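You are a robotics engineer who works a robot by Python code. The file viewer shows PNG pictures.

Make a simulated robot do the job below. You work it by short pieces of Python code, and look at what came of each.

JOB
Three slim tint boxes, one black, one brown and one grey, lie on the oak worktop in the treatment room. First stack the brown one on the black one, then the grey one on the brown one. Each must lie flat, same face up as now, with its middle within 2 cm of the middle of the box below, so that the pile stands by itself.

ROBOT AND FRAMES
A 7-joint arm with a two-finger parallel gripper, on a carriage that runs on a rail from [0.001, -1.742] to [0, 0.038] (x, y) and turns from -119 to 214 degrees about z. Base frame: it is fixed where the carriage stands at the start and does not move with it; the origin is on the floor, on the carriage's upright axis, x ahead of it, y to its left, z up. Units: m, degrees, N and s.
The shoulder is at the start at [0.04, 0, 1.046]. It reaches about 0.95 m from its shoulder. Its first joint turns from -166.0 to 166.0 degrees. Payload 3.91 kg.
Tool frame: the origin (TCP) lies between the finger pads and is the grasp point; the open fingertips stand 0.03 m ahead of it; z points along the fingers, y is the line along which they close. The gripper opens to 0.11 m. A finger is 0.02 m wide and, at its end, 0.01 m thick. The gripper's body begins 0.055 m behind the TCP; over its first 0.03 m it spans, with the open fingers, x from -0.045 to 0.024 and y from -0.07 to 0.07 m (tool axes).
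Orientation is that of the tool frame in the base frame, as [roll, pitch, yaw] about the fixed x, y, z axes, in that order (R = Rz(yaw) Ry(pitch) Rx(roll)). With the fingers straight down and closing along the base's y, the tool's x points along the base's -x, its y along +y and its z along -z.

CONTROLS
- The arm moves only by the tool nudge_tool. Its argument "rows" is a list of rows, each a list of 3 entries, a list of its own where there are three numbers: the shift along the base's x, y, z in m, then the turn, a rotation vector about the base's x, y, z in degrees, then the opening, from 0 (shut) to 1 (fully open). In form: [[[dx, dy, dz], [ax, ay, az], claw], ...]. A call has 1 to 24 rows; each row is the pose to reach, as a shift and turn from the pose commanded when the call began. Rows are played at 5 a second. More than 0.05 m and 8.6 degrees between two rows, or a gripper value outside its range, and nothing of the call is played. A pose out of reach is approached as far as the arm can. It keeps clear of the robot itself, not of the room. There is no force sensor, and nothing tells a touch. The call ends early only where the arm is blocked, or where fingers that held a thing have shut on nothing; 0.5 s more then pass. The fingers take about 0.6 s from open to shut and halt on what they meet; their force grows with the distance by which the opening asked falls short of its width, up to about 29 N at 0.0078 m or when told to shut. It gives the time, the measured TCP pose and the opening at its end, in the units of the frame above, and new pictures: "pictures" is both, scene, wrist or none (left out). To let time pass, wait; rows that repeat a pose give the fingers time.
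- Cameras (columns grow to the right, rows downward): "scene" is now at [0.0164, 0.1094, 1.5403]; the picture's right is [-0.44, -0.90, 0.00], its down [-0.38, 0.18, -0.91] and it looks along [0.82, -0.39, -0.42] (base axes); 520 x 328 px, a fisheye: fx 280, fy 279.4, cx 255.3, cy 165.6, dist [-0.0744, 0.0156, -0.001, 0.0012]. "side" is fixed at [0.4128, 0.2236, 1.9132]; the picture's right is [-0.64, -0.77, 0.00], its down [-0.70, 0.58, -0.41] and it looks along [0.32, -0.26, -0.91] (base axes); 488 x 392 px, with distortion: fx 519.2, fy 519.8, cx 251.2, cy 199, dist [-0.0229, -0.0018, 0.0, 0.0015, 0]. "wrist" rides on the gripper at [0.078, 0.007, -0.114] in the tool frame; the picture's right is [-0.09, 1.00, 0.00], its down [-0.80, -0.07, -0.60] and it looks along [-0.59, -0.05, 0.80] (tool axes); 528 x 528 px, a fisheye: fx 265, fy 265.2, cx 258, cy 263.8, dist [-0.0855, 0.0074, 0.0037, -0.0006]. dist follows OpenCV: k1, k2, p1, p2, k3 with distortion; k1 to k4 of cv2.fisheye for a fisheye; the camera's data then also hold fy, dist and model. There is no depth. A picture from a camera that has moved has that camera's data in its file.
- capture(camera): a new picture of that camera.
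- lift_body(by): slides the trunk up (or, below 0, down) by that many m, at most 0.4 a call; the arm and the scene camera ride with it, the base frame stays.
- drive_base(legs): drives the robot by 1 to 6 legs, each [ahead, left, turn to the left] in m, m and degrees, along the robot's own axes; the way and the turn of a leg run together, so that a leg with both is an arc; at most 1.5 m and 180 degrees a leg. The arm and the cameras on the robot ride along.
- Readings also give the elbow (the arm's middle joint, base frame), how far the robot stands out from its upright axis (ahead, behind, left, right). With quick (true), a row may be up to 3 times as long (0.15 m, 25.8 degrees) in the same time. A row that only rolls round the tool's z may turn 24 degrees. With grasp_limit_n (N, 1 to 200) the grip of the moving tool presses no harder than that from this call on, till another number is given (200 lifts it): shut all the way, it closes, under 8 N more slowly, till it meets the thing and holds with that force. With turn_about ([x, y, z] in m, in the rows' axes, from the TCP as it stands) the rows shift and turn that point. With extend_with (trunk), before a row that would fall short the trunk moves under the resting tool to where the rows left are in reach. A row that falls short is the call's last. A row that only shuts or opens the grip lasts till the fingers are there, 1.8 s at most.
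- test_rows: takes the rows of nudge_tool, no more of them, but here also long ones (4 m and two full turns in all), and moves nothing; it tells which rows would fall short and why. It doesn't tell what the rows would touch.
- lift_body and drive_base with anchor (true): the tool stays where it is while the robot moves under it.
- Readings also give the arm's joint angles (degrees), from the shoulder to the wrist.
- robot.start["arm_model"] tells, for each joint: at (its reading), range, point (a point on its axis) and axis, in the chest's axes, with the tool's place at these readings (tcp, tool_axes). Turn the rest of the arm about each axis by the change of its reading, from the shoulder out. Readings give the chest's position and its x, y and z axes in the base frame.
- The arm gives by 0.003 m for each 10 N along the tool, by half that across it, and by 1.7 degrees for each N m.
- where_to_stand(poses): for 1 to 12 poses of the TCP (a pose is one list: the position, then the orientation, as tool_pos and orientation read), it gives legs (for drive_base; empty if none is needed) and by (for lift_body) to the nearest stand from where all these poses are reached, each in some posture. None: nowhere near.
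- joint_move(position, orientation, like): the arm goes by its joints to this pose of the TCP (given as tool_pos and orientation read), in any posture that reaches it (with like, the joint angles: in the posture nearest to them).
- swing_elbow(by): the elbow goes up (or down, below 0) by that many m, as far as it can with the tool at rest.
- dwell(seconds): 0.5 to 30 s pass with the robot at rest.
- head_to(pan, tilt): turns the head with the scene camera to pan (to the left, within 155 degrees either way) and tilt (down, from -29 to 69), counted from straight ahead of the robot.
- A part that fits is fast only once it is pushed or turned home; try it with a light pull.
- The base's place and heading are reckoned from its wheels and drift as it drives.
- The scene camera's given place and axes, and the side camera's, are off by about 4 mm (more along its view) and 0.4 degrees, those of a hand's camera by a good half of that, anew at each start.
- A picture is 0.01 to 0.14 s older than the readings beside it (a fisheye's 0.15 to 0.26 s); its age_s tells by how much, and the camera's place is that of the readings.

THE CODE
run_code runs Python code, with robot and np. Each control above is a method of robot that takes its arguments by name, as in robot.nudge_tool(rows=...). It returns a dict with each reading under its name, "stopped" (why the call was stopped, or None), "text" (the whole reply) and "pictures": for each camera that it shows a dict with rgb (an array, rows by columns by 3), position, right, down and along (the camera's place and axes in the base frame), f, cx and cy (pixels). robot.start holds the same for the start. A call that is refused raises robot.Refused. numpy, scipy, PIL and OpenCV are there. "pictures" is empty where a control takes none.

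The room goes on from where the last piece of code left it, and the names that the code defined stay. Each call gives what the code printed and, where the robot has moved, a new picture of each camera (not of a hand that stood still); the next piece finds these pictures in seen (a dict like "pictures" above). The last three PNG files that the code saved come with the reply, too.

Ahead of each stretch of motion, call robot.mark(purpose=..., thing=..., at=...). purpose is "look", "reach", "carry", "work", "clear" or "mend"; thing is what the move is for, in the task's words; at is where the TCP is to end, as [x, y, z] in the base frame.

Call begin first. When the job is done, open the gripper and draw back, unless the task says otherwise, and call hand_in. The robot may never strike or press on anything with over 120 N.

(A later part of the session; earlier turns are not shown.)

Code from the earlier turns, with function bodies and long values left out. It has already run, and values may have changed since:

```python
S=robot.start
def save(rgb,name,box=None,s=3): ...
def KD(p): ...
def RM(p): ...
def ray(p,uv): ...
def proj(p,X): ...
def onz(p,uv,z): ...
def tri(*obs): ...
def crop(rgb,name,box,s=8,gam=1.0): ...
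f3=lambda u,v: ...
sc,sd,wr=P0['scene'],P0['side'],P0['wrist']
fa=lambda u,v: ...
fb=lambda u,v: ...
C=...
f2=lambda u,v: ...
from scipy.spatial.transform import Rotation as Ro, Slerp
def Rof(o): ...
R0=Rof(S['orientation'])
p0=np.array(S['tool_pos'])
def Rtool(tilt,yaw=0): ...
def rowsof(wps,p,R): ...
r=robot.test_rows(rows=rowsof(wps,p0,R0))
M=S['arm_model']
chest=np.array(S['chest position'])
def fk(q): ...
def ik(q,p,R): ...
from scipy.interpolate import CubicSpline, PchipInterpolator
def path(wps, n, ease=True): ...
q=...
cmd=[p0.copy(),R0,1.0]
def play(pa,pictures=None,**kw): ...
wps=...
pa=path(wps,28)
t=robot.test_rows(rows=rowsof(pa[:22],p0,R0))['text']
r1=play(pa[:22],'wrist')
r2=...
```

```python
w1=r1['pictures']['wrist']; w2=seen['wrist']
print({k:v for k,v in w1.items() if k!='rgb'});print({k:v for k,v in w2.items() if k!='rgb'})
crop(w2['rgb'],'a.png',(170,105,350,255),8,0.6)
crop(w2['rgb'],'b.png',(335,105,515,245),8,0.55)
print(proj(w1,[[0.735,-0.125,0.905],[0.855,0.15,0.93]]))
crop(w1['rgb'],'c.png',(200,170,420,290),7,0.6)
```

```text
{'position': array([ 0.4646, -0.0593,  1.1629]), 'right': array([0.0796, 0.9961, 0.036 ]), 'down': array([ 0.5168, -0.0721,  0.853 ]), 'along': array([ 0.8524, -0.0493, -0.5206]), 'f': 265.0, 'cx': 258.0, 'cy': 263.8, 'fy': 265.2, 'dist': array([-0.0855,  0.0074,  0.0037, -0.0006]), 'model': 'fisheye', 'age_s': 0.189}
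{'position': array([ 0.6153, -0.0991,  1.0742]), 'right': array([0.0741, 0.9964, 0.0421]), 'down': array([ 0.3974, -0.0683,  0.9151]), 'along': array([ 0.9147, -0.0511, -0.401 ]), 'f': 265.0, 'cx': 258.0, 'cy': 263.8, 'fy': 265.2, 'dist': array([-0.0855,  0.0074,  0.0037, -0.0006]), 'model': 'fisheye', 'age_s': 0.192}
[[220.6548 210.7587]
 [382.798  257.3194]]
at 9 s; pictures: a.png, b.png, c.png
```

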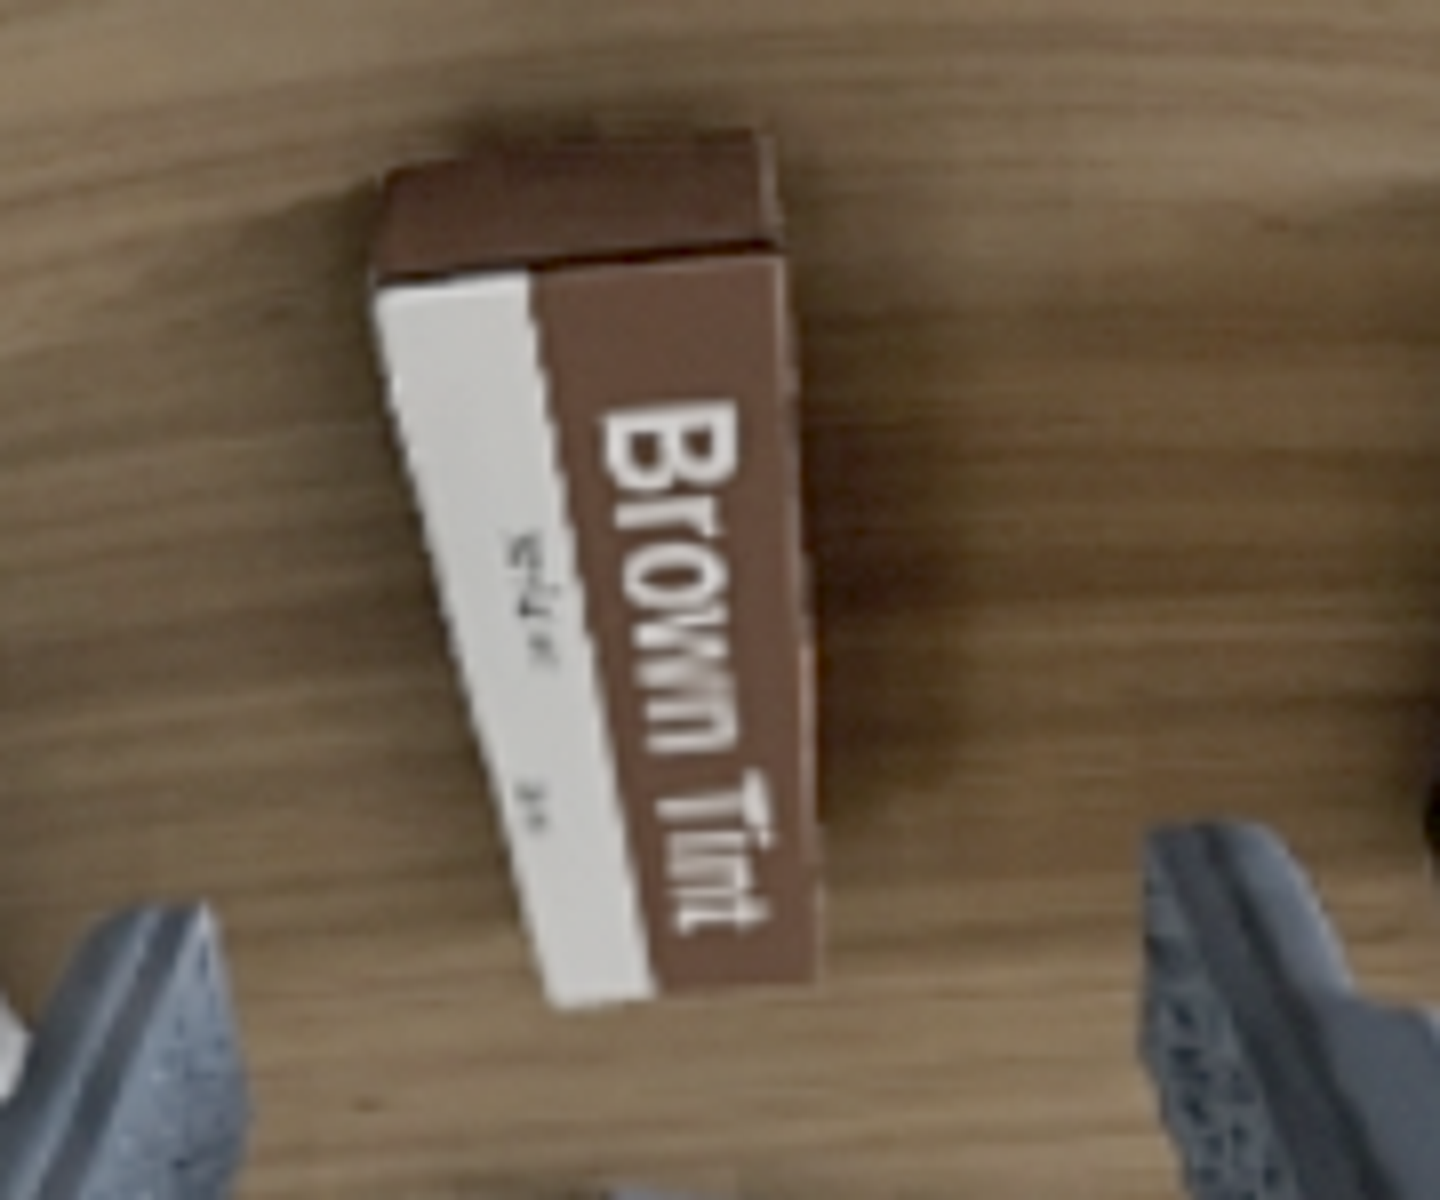

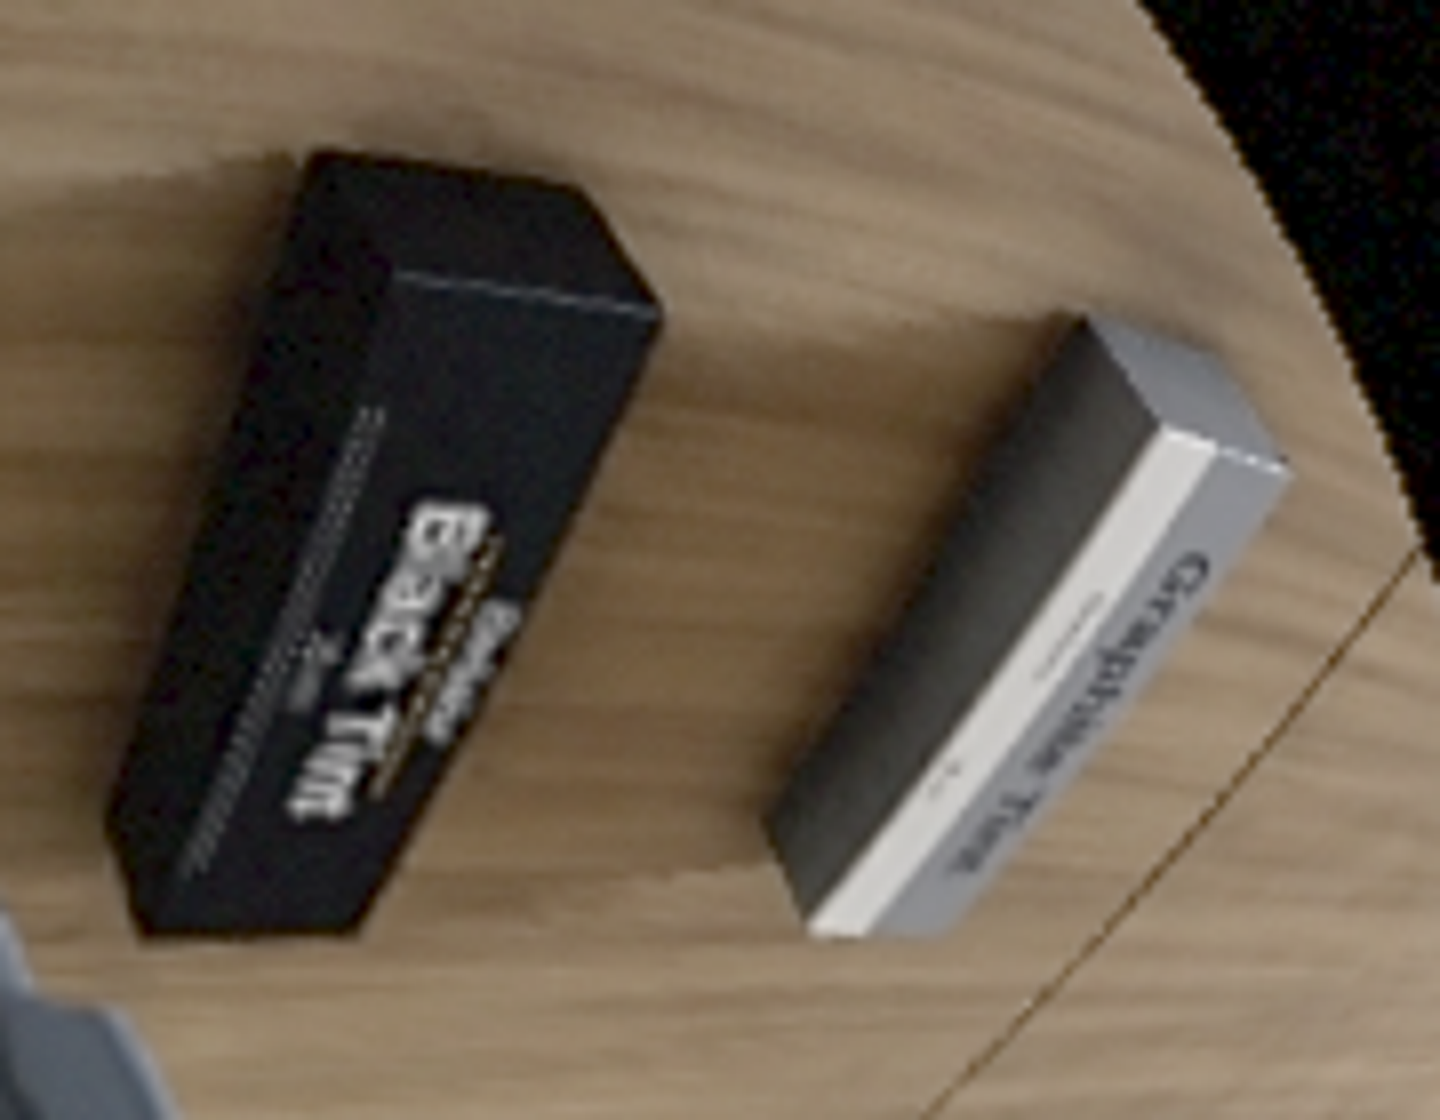

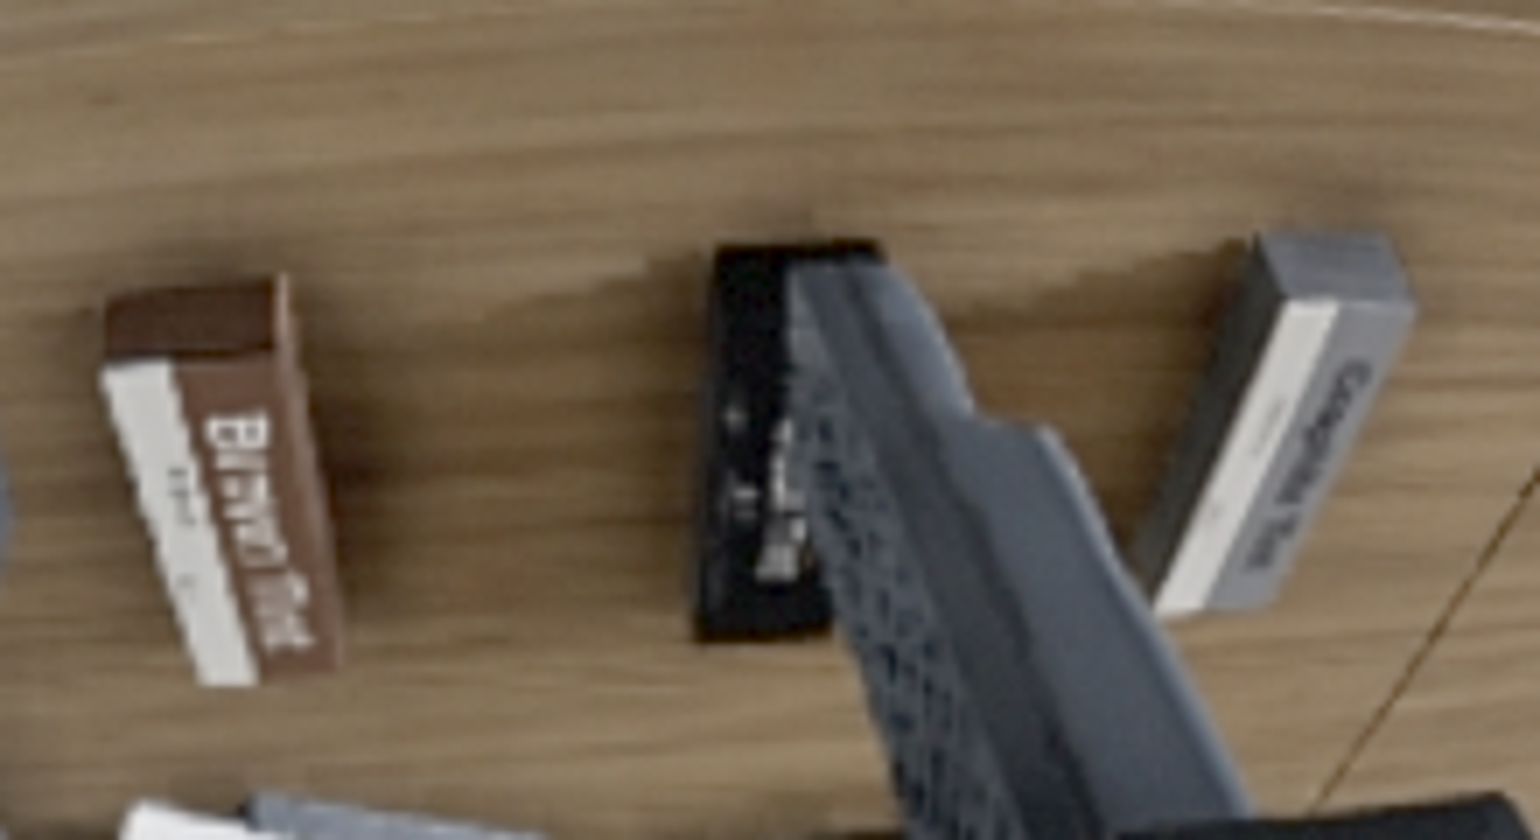

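```python
from scipy.optimize import least_squares
def mk(x0,y0,s): return lambda u,v:(x0+(u+.5)/s-.5,y0+(v+.5)/s-.5)
ga,gb,gc=mk(170,105,8),mk(335,105,8),mk(200,170,7)
# corner: (sx,sy,top)
obs=[]
order=[(1,1,1),(1,-1,1),(-1,-1,1),(-1,1,1)]
for n,l in C.items():
    for c,(a,b) in zip(order,l):
        if n=='black' and c[0]==-1: continue
        obs+= [('sc',n,c,fa(*a),.8),('sd',n,c,fb(*b),.5)]
obs+=[('sc','grey',(-1,1,0),fa(192,630),.8),('sc','grey',(-1,-1,0),fa(290,612),.8),('sc','black',(-1,1,0),fa(533,550),.8),('sc','black',(-1,-1,0),fa(628,527),.8),('sd','grey',(-1,1,0),fb(372,1105),.7),('sd','black',(-1,1,0),fb(750,805),.7)]
for c,uv in [((-1,-1,0),(383,168)),((-1,1,0),(768,127)),((-1,-1,1),(372,286)),((-1,1,1),(785,250)),((1,-1,1),(550,1008)),((1,1,1),(822,982))]: obs.append(('w2','brown',c,ga(*uv),.5))
for c,uv in [((-1,-1,0),(310,148)),((-1,1,0),(580,185)),((-1,-1,1),(380,272)),((-1,1,1),(665,315)),((1,-1,1),(140,940)),((1,1,1),(358,937)),((1,-1,0),(103,830))]: obs.append(('w2','black',c,gb(*uv),.5))
for c,uv in [((-1,-1,0),(1083,312)),((-1,1,0),(1218,358)),((-1,-1,1),(1163,424)),((-1,1,1),(1293,470)),((1,-1,1),(805,937)),((1,1,1),(945,937)),((1,-1,0),(760,825))]: obs.append(('w2','grey',c,gb(*uv),.5))
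for c,uv in [((-1,-1,0),(105,297)),((-1,1,0),(282,274)),((-1,-1,1),(101,368)),((-1,1,1),(283,347)),((1,-1,1),(200,688)),((1,1,1),(340,672))]: obs.append(('w1','brown',c,gc(*uv),.6))
for c,uv in [((-1,-1,0),(716,245)),((-1,1,0),(880,238)),((1,-1,1),(696,645))]: obs.append(('w1','black',c,gc(*uv),.6))
for c,uv in [((-1,-1,0),(1258,232)),((-1,1,0),(1388,234)),((-1,-1,1),(1286,299)),((-1,1,1),(1417,302)),((1,-1,1),(1150,618)),((1,1,1),(1268,607))]: obs.append(('w1','grey',c,gc(*uv),.6))
def adj(p,d):
    q=dict(p); R=RM(p); q['position']=np.array(p['position'])+R@d[:3]; R2=R@Ro.from_rotvec(d[3:]).as_matrix()
    q['right'],q['down'],q['along']=R2.T; return q
names=['brown','black','grey']
def corner(b,dims,z,c):
    return np.array([b[0],b[1],z])+Ro.from_euler('z',b[2]).apply([c[0]*dims[0]/2,c[1]*dims[1]/2,c[2]*dims[2]])
def res(x):
    cams={'sc':adj(sc,x[13:19]),'sd':adj(sd,x[19:25]),'w1':adj(w1,x[25:31]),'w2':adj(w2,x[25:31])}
    r=[]
    for cam,n,c,uv,s in obs:
        i=names.index(n); r+=list((proj(cams[cam],corner(x[4+3*i:7+3*i],x[:3],x[3],c))[0]-uv)/s)
    sg=np.r_[[.003,.003,.005],[np.radians(.3)]*3]
    return np.r_[r,x[13:19]/sg,x[19:25]/sg,x[25:31]/(sg*.55)]
x0=np.r_[.12,.035,.022,.905,.795,-.107,0,.795,.014,0,.795,.135,0,np.zeros(18)]
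F=least_squares(res,x0,x_scale=.01); X=F.x; sdv=np.sqrt(np.diag(np.linalg.inv(F.jac.T@F.jac)))
print(X[:4],sdv[:4]);print(X[4:13].reshape(3,3),sdv[4:13]);print(X[13:].reshape(3,6));print(np.sqrt(np.mean(F.fun**2)),np.abs(F.fun).max())
Rn=Rof(r2['orientation']);pn=np.array(r2['tool_pos'])
for cam in (w2,adj(w2,X[25:31])):
  for uv in [(207,903),(1145,828),(250,1110),(1140,1050)]:
    o,d=ray(cam,ga(*uv)); o=Rn.inv().apply(o-pn); d=Rn.inv().apply(d); print(uv,o+d*(0.03-o[2])/d[2])
```

```text
[0.1195 0.0345 0.0198 0.9139] [0.0006 0.0002 0.0003 0.002 ]
[[ 0.7858 -0.1107 -0.0039]
 [ 0.7857  0.0088  0.0069]
 [ 0.7852  0.1282  0.0043]] [0.0024 0.0016 0.0033 0.0023 0.0016 0.0035 0.0023 0.0018 0.0046]
[[ 0.0016  0.0005  0.0053 -0.0012  0.0046 -0.0023]
 [ 0.0022  0.001  -0.0012 -0.0005  0.0063 -0.001 ]
 [ 0.001   0.0004 -0.0008  0.0014  0.0053  0.003 ]]
0.6980878766252175 1.9506204971035004
(207, 903) [ 0.01   -0.0391  0.03  ]
(1145, 828) [0.01   0.0334 0.03  ]
(250, 1110) [-0.0092 -0.0394  0.03  ]
(1140, 1050) [-0.0098  0.0333  0.03  ]
(207, 903) [ 0.0099 -0.0374  0.03  ]
(1145, 828) [0.0098 0.0355 0.03  ]
(250, 1110) [-0.0094 -0.0377  0.03  ]
(1140, 1050) [-0.0101  0.0354  0.03  ]
at 9 s; pictures: none, as the robot has not moved
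```

```python
RT=Rtool(30); dW=X[25:31]; dS=X[19:25]; dC=X[13:19]
gB=np.array([0.775,-0.1097,0.950])
print(robot.test_rows(rows=rowsof([(gB,RT,.62),(gB+[0,0,.05],RT,.62),(gB+[0,.12,.05],RT,.62),(gB+[0,.12,.02],RT,.62)],cmd[0],cmd[1]))['text'])
robot.mark(purpose='reach',thing='brown tint box',at=list(map(float,gB)))
r=play(path([tuple(cmd),([0.764,-0.1095,0.975],RT,.62),(gB,RT,.62)],6),'wrist')
crop(r['pictures']['wrist']['rgb'],'a.png',(150,80,390,320),5,0.6)
```

```text
every row is in reach
None t: 10.0
tool_pos: [0.7704, -0.1104, 0.9614]
orientation: [-178.7, 30.5, -179.6]
finger_gap: 0.0687
joint angles: [159.3, -62.2, 118.8, 71.7, 75.9, 52.1, -49.2]
elbow: [0.3732, 0.0908, 1.2089]
joints allow a turn about the tool's z of: [220.0, -120.0]
trunk travel left (down, up): [-0.491, 0.099]
robot x, y, heading: [0.0004, -0.0015, -0.1]
stands out: [0.795, 0.209, 0.248, 1.952]
chest position: [-0.0017, 0.0004, 1.0458]
chest axes: [[1.0, 0.0001, 0.0021], [-0.0001, 1.0, -0.0005], [-0.0021, 0.0005, 1.0]]
head pan, tilt: [-25.8, 25.0]
at 10 s; pictures: scene, wrist, side, a.png
```

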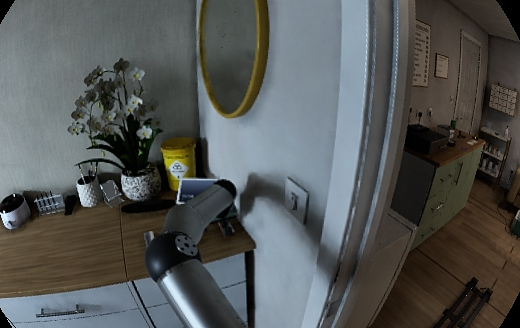

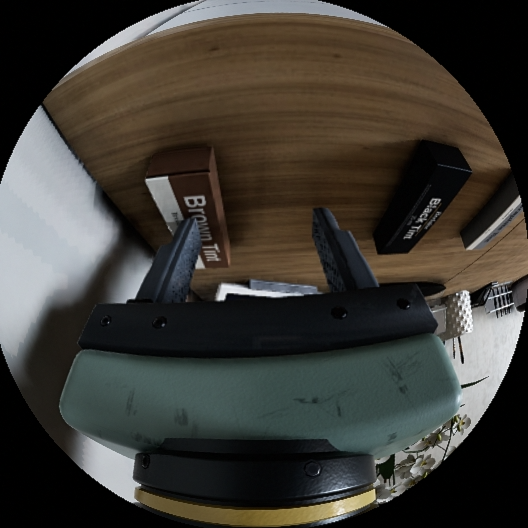

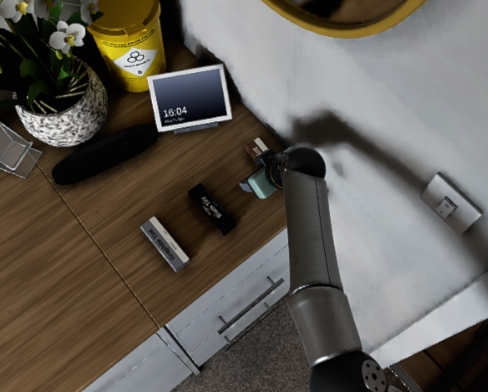

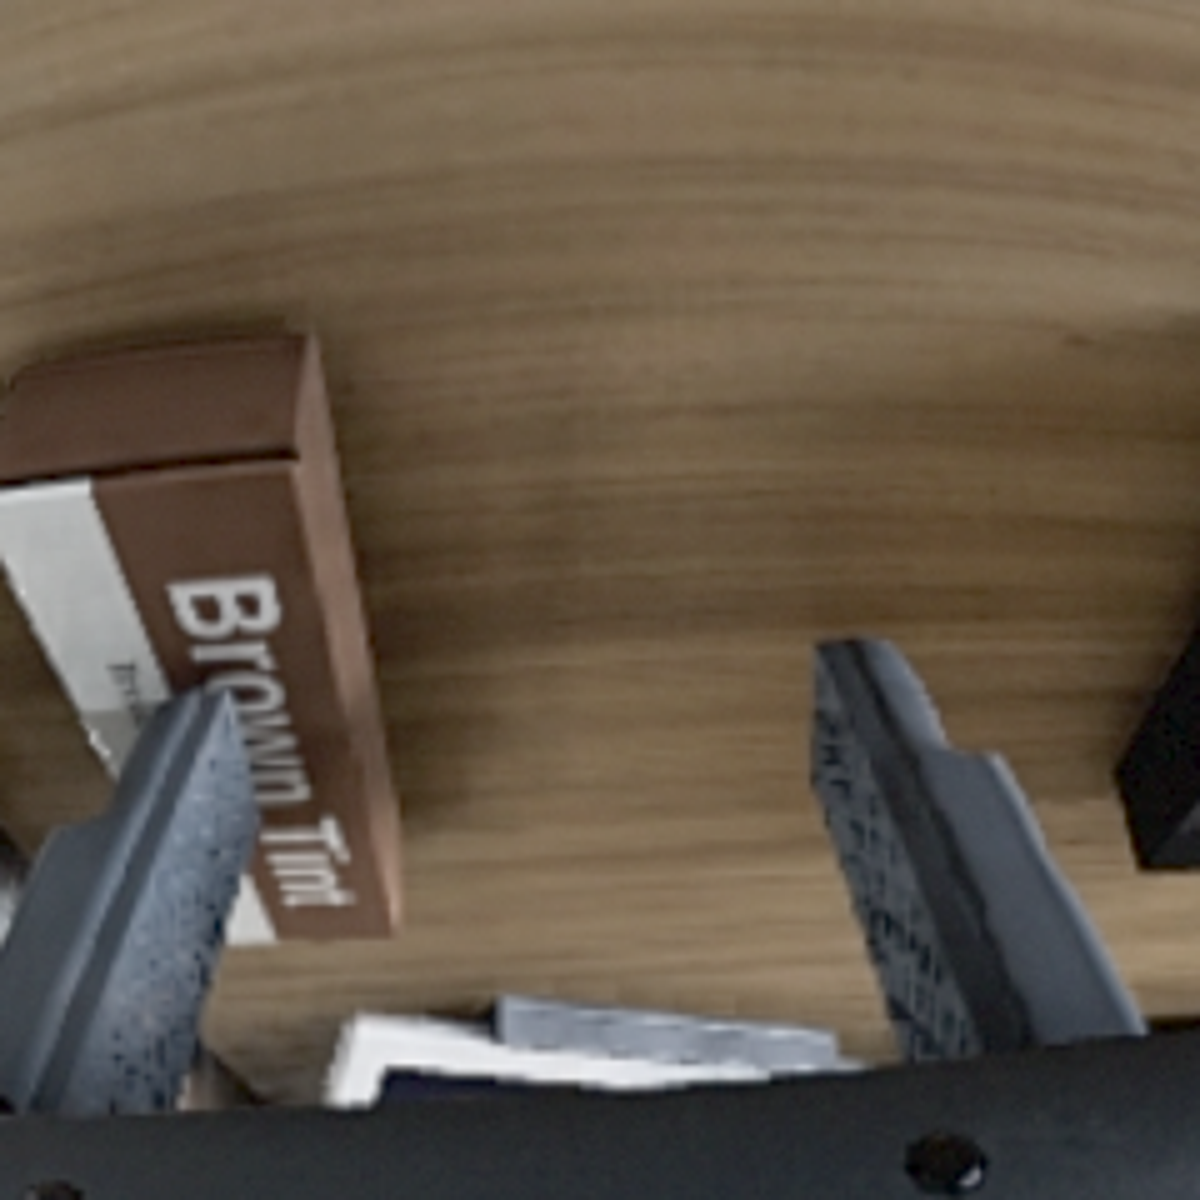

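```python
w3=seen['wrist']
up=np.array([0.762,-0.110,0.988])
robot.mark(purpose='mend',thing='brown tint box',at=list(map(float,up)))
r3=play([(np.array([0.770,-0.110,0.968]),RT,.62),(np.array([0.765,-0.110,0.981]),RT,.62),(up,RT,.62)],'wrist')
w4=robot.capture(camera='wrist')['pictures']['wrist']; s4=robot.capture(camera='side')['pictures']['side']
crop(w4['rgb'],'a.png',(120,100,300,270),7,0.6)
crop(w4['rgb'],'b.png',(348,100,528,260),7,0.55)
crop(s4['rgb'],'c.png',(130,100,350,290),6,0.6)
```

```text
None t: 11.0
tool_pos: [0.7626, -0.1102, 0.9876]
orientation: [180.0, 30.0, -179.9]
finger_gap: 0.0687
joint angles: [158.6, -59.3, 117.4, 72.9, 74.4, 54.9, -48.9]
elbow: [0.3638, 0.0906, 1.2248]
joints allow a turn about the tool's z of: [220.0, -120.0]
trunk travel left (down, up): [-0.491, 0.099]
robot x, y, heading: [0.0004, -0.0015, -0.1]
stands out: [0.785, 0.209, 0.249, 1.952]
chest position: [0.0005, -0.0003, 1.0453]
chest axes: [[1.0, 0.0, -0.0001], [0.0, 1.0, 0.0], [0.0001, 0.0, 1.0]]
head pan, tilt: [-25.8, 25.0]
at 11 s; pictures: scene, wrist, side, a.png, b.png, c.png
```

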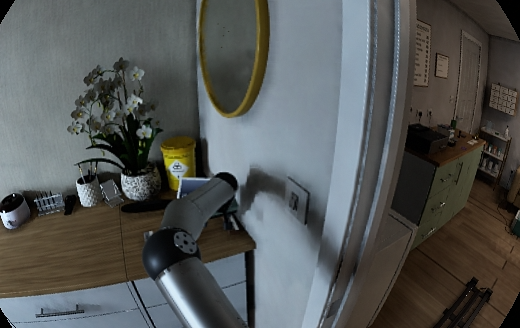

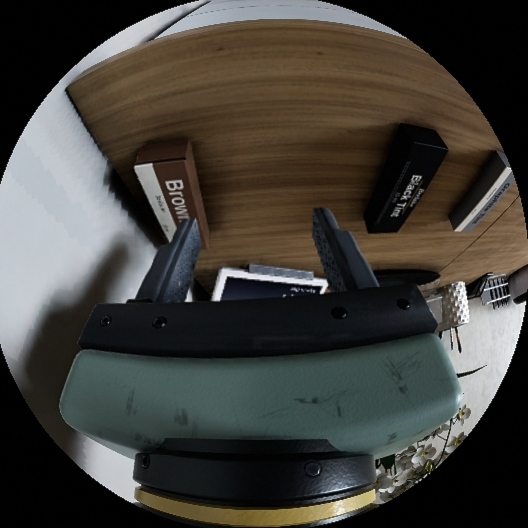

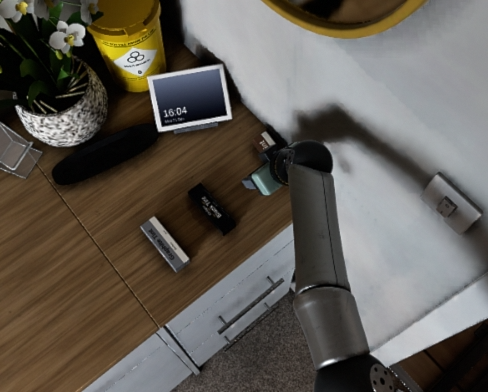

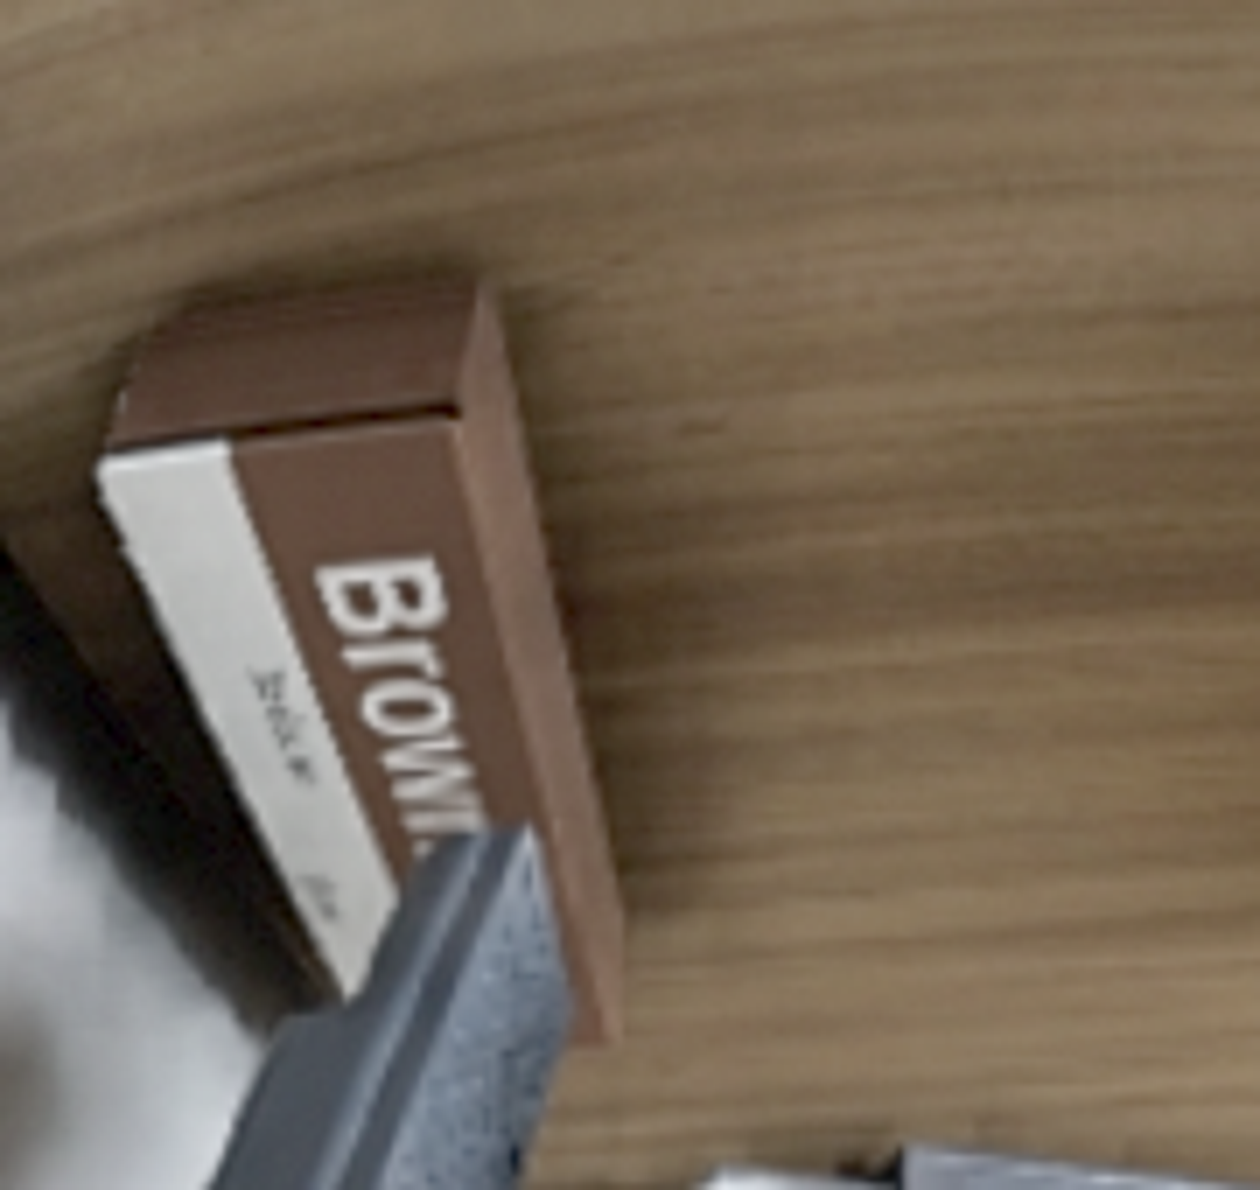

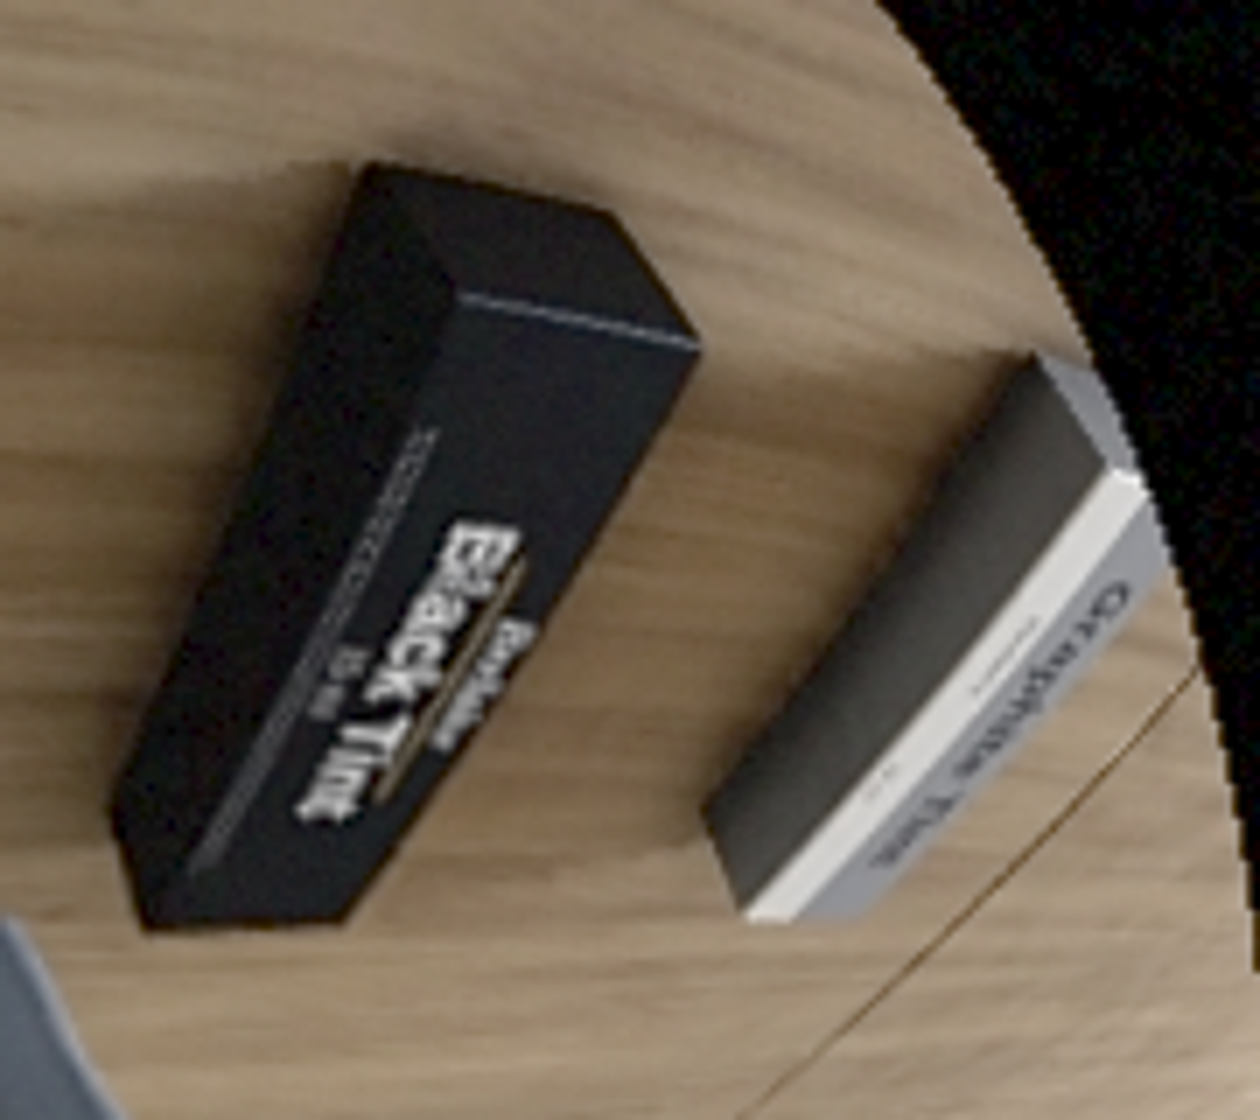

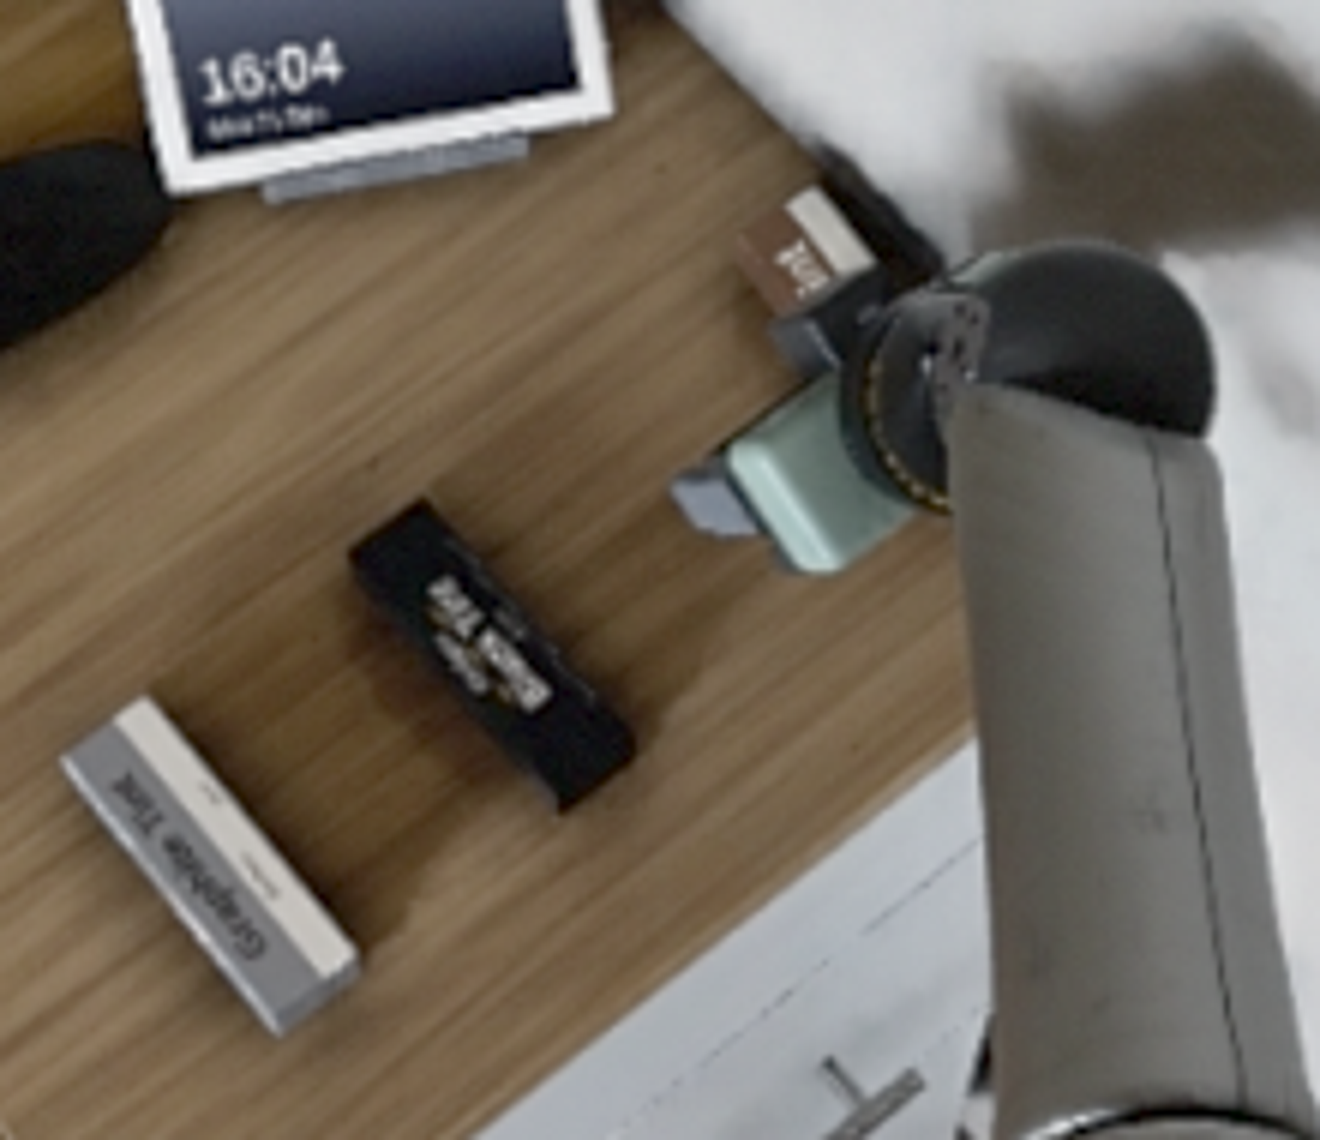

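```python
ha,hb,hc=mk(120,100,7),mk(348,100,7),mk(130,100,6)
names=['brown','black','grey','brown2']
obs2=list(obs)
for c,uv in [((-1,1,0),(487,277)),((-1,-1,1),(97,462)),((-1,1,1),(460,415)),((1,1,1),(614,1043))]: obs2.append(('w4','brown2',c,ha(*uv),.5))
obs2+=[('sd','brown2',(1,-1,1),hc(815,183),.5),('sd','brown2',(1,1,1),hc(737,233),.7)]
for c,uv in [((-1,-1,0),(366,160)),((-1,1,0),(610,210)),((-1,-1,1),(452,293)),((-1,1,1),(703,349)),((1,-1,1),(143,934)),((1,1,1),(346,924)),((1,-1,0),(107,812))]: obs2.append(('w4','black',c,hb(*uv),.5))
for c,uv in [((-1,-1,0),(1035,350)),((-1,-1,1),(1110,467)),((1,-1,1),(742,919)),((1,1,1),(858,918)),((1,-1,0),(700,812))]: obs2.append(('w4','grey',c,hb(*uv),.5))
tips=[((207,903),(.01,-1)),((1145,828),(.01,1)),((250,1110),(-.01,-1)),((1140,1050),(-.01,1))]
def res2(x):
    cams={'sc':adj(sc,x[16:22]),'sd':adj(sd,x[22:28]),'w1':adj(w1,x[28:34]),'w2':adj(w2,x[28:34]),'w4':adj(w4,x[28:34])}
    r=[]
    for cam,n,c,uv,s in obs2:
        i=names.index(n); r+=list((proj(cams[cam],corner(x[4+3*i:7+3*i],x[:3],x[3],c))[0]-uv)/s)
    for uv,(a,b) in tips: r+=list((proj(cams['w2'],pn+Rn.apply([a,b*x[34],.03]))[0]-ga(*uv))/1.5)
    sg=np.r_[[.003,.003,.005],[np.radians(.3)]*3]
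    return np.r_[r,x[16:22]/sg,x[22:28]/sg,x[28:34]/(sg*.55)]
F=least_squares(res2,np.r_[X[:13],.8,-.16,0,X[13:],.036],x_scale=.01); Y=F.x
print(Y[:4]);print(Y[4:16].reshape(4,3));print(Y[16:34].reshape(3,6),Y[34],np.sqrt(np.mean(F.fun**2)))
dC,dS,dW=Y[16:34].reshape(3,6); zt=Y[3]; dims=Y[:3]
sdA,scA=adj(sd,dS),adj(sc,dC)
print('edge side',[onz(sdA,f3(*uv),zt) for uv in [(985,570),(850,432),(728,308)]])
print('edge w2',onz(adj(w2,dW),(89,95),zt),'w4',onz(adj(w4,dW),(66,90),zt))
for n,a,b in [('corner',(766,733),(985,570)),('switch tl',(863,531),(1314,517)),('switch br',(915,674),(1378,704)),('switch bl',(855,622),(1259,594))]:
    print(n,tri((scA,f3(*a)),(sdA,f3(*b))))
print('floor',onz(sdA,f3(872,865),0),onz(sdA,f3(1062,1085),0))
crop(w4['rgb'],'a.png',(0,40,264,400),4,0.7)
crop(seen['scene']['rgb'],'b.png',(140,130,330,300),7,0.7)
crop(w1['rgb'],'c.png',(0,0,330,400),3,0.7)
```

```text
[0.1188 0.0342 0.02   0.9139]
[[ 0.7857 -0.1097 -0.0032]
 [ 0.7855  0.0095  0.0055]
 [ 0.7849  0.1288  0.0019]
 [ 0.7945 -0.1711 -0.1155]]
[[ 0.0013  0.0005  0.0056 -0.0015  0.0041 -0.0022]
 [ 0.0016  0.0009  0.0002 -0.0013  0.0064  0.0003]
 [ 0.0019  0.0002 -0.0006  0.0008  0.0055  0.0021]] 0.036436062977767136 0.7407917667404105
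edge side [array([ 0.6647, -0.21  ,  0.9139]), array([ 0.8106, -0.2109,  0.9139]), array([ 0.9529, -0.2114,  0.9139])]
edge w2 [ 0.6649 -0.213   0.9139] w4 [ 0.6659 -0.213   0.9139]
corner (array([ 0.6664, -0.2115,  0.9071]), [np.float64(0.0013), np.float64(0.0013)])
switch tl (array([ 0.4995, -0.2103,  1.2429]), [np.float64(0.0005), np.float64(0.0005)])
switch br (array([ 0.416 , -0.2092,  1.1602]), [np.float64(0.0021), np.float64(0.0021)])
switch bl (array([ 0.4983, -0.207 ,  1.1602]), [np.float64(0.0011), np.float64(0.0011)])
floor [ 0.6904 -0.2166  0.    ] [ 0.3477 -0.2125  0.    ]
at 11 s; pictures: a.png, b.png, c.png
```

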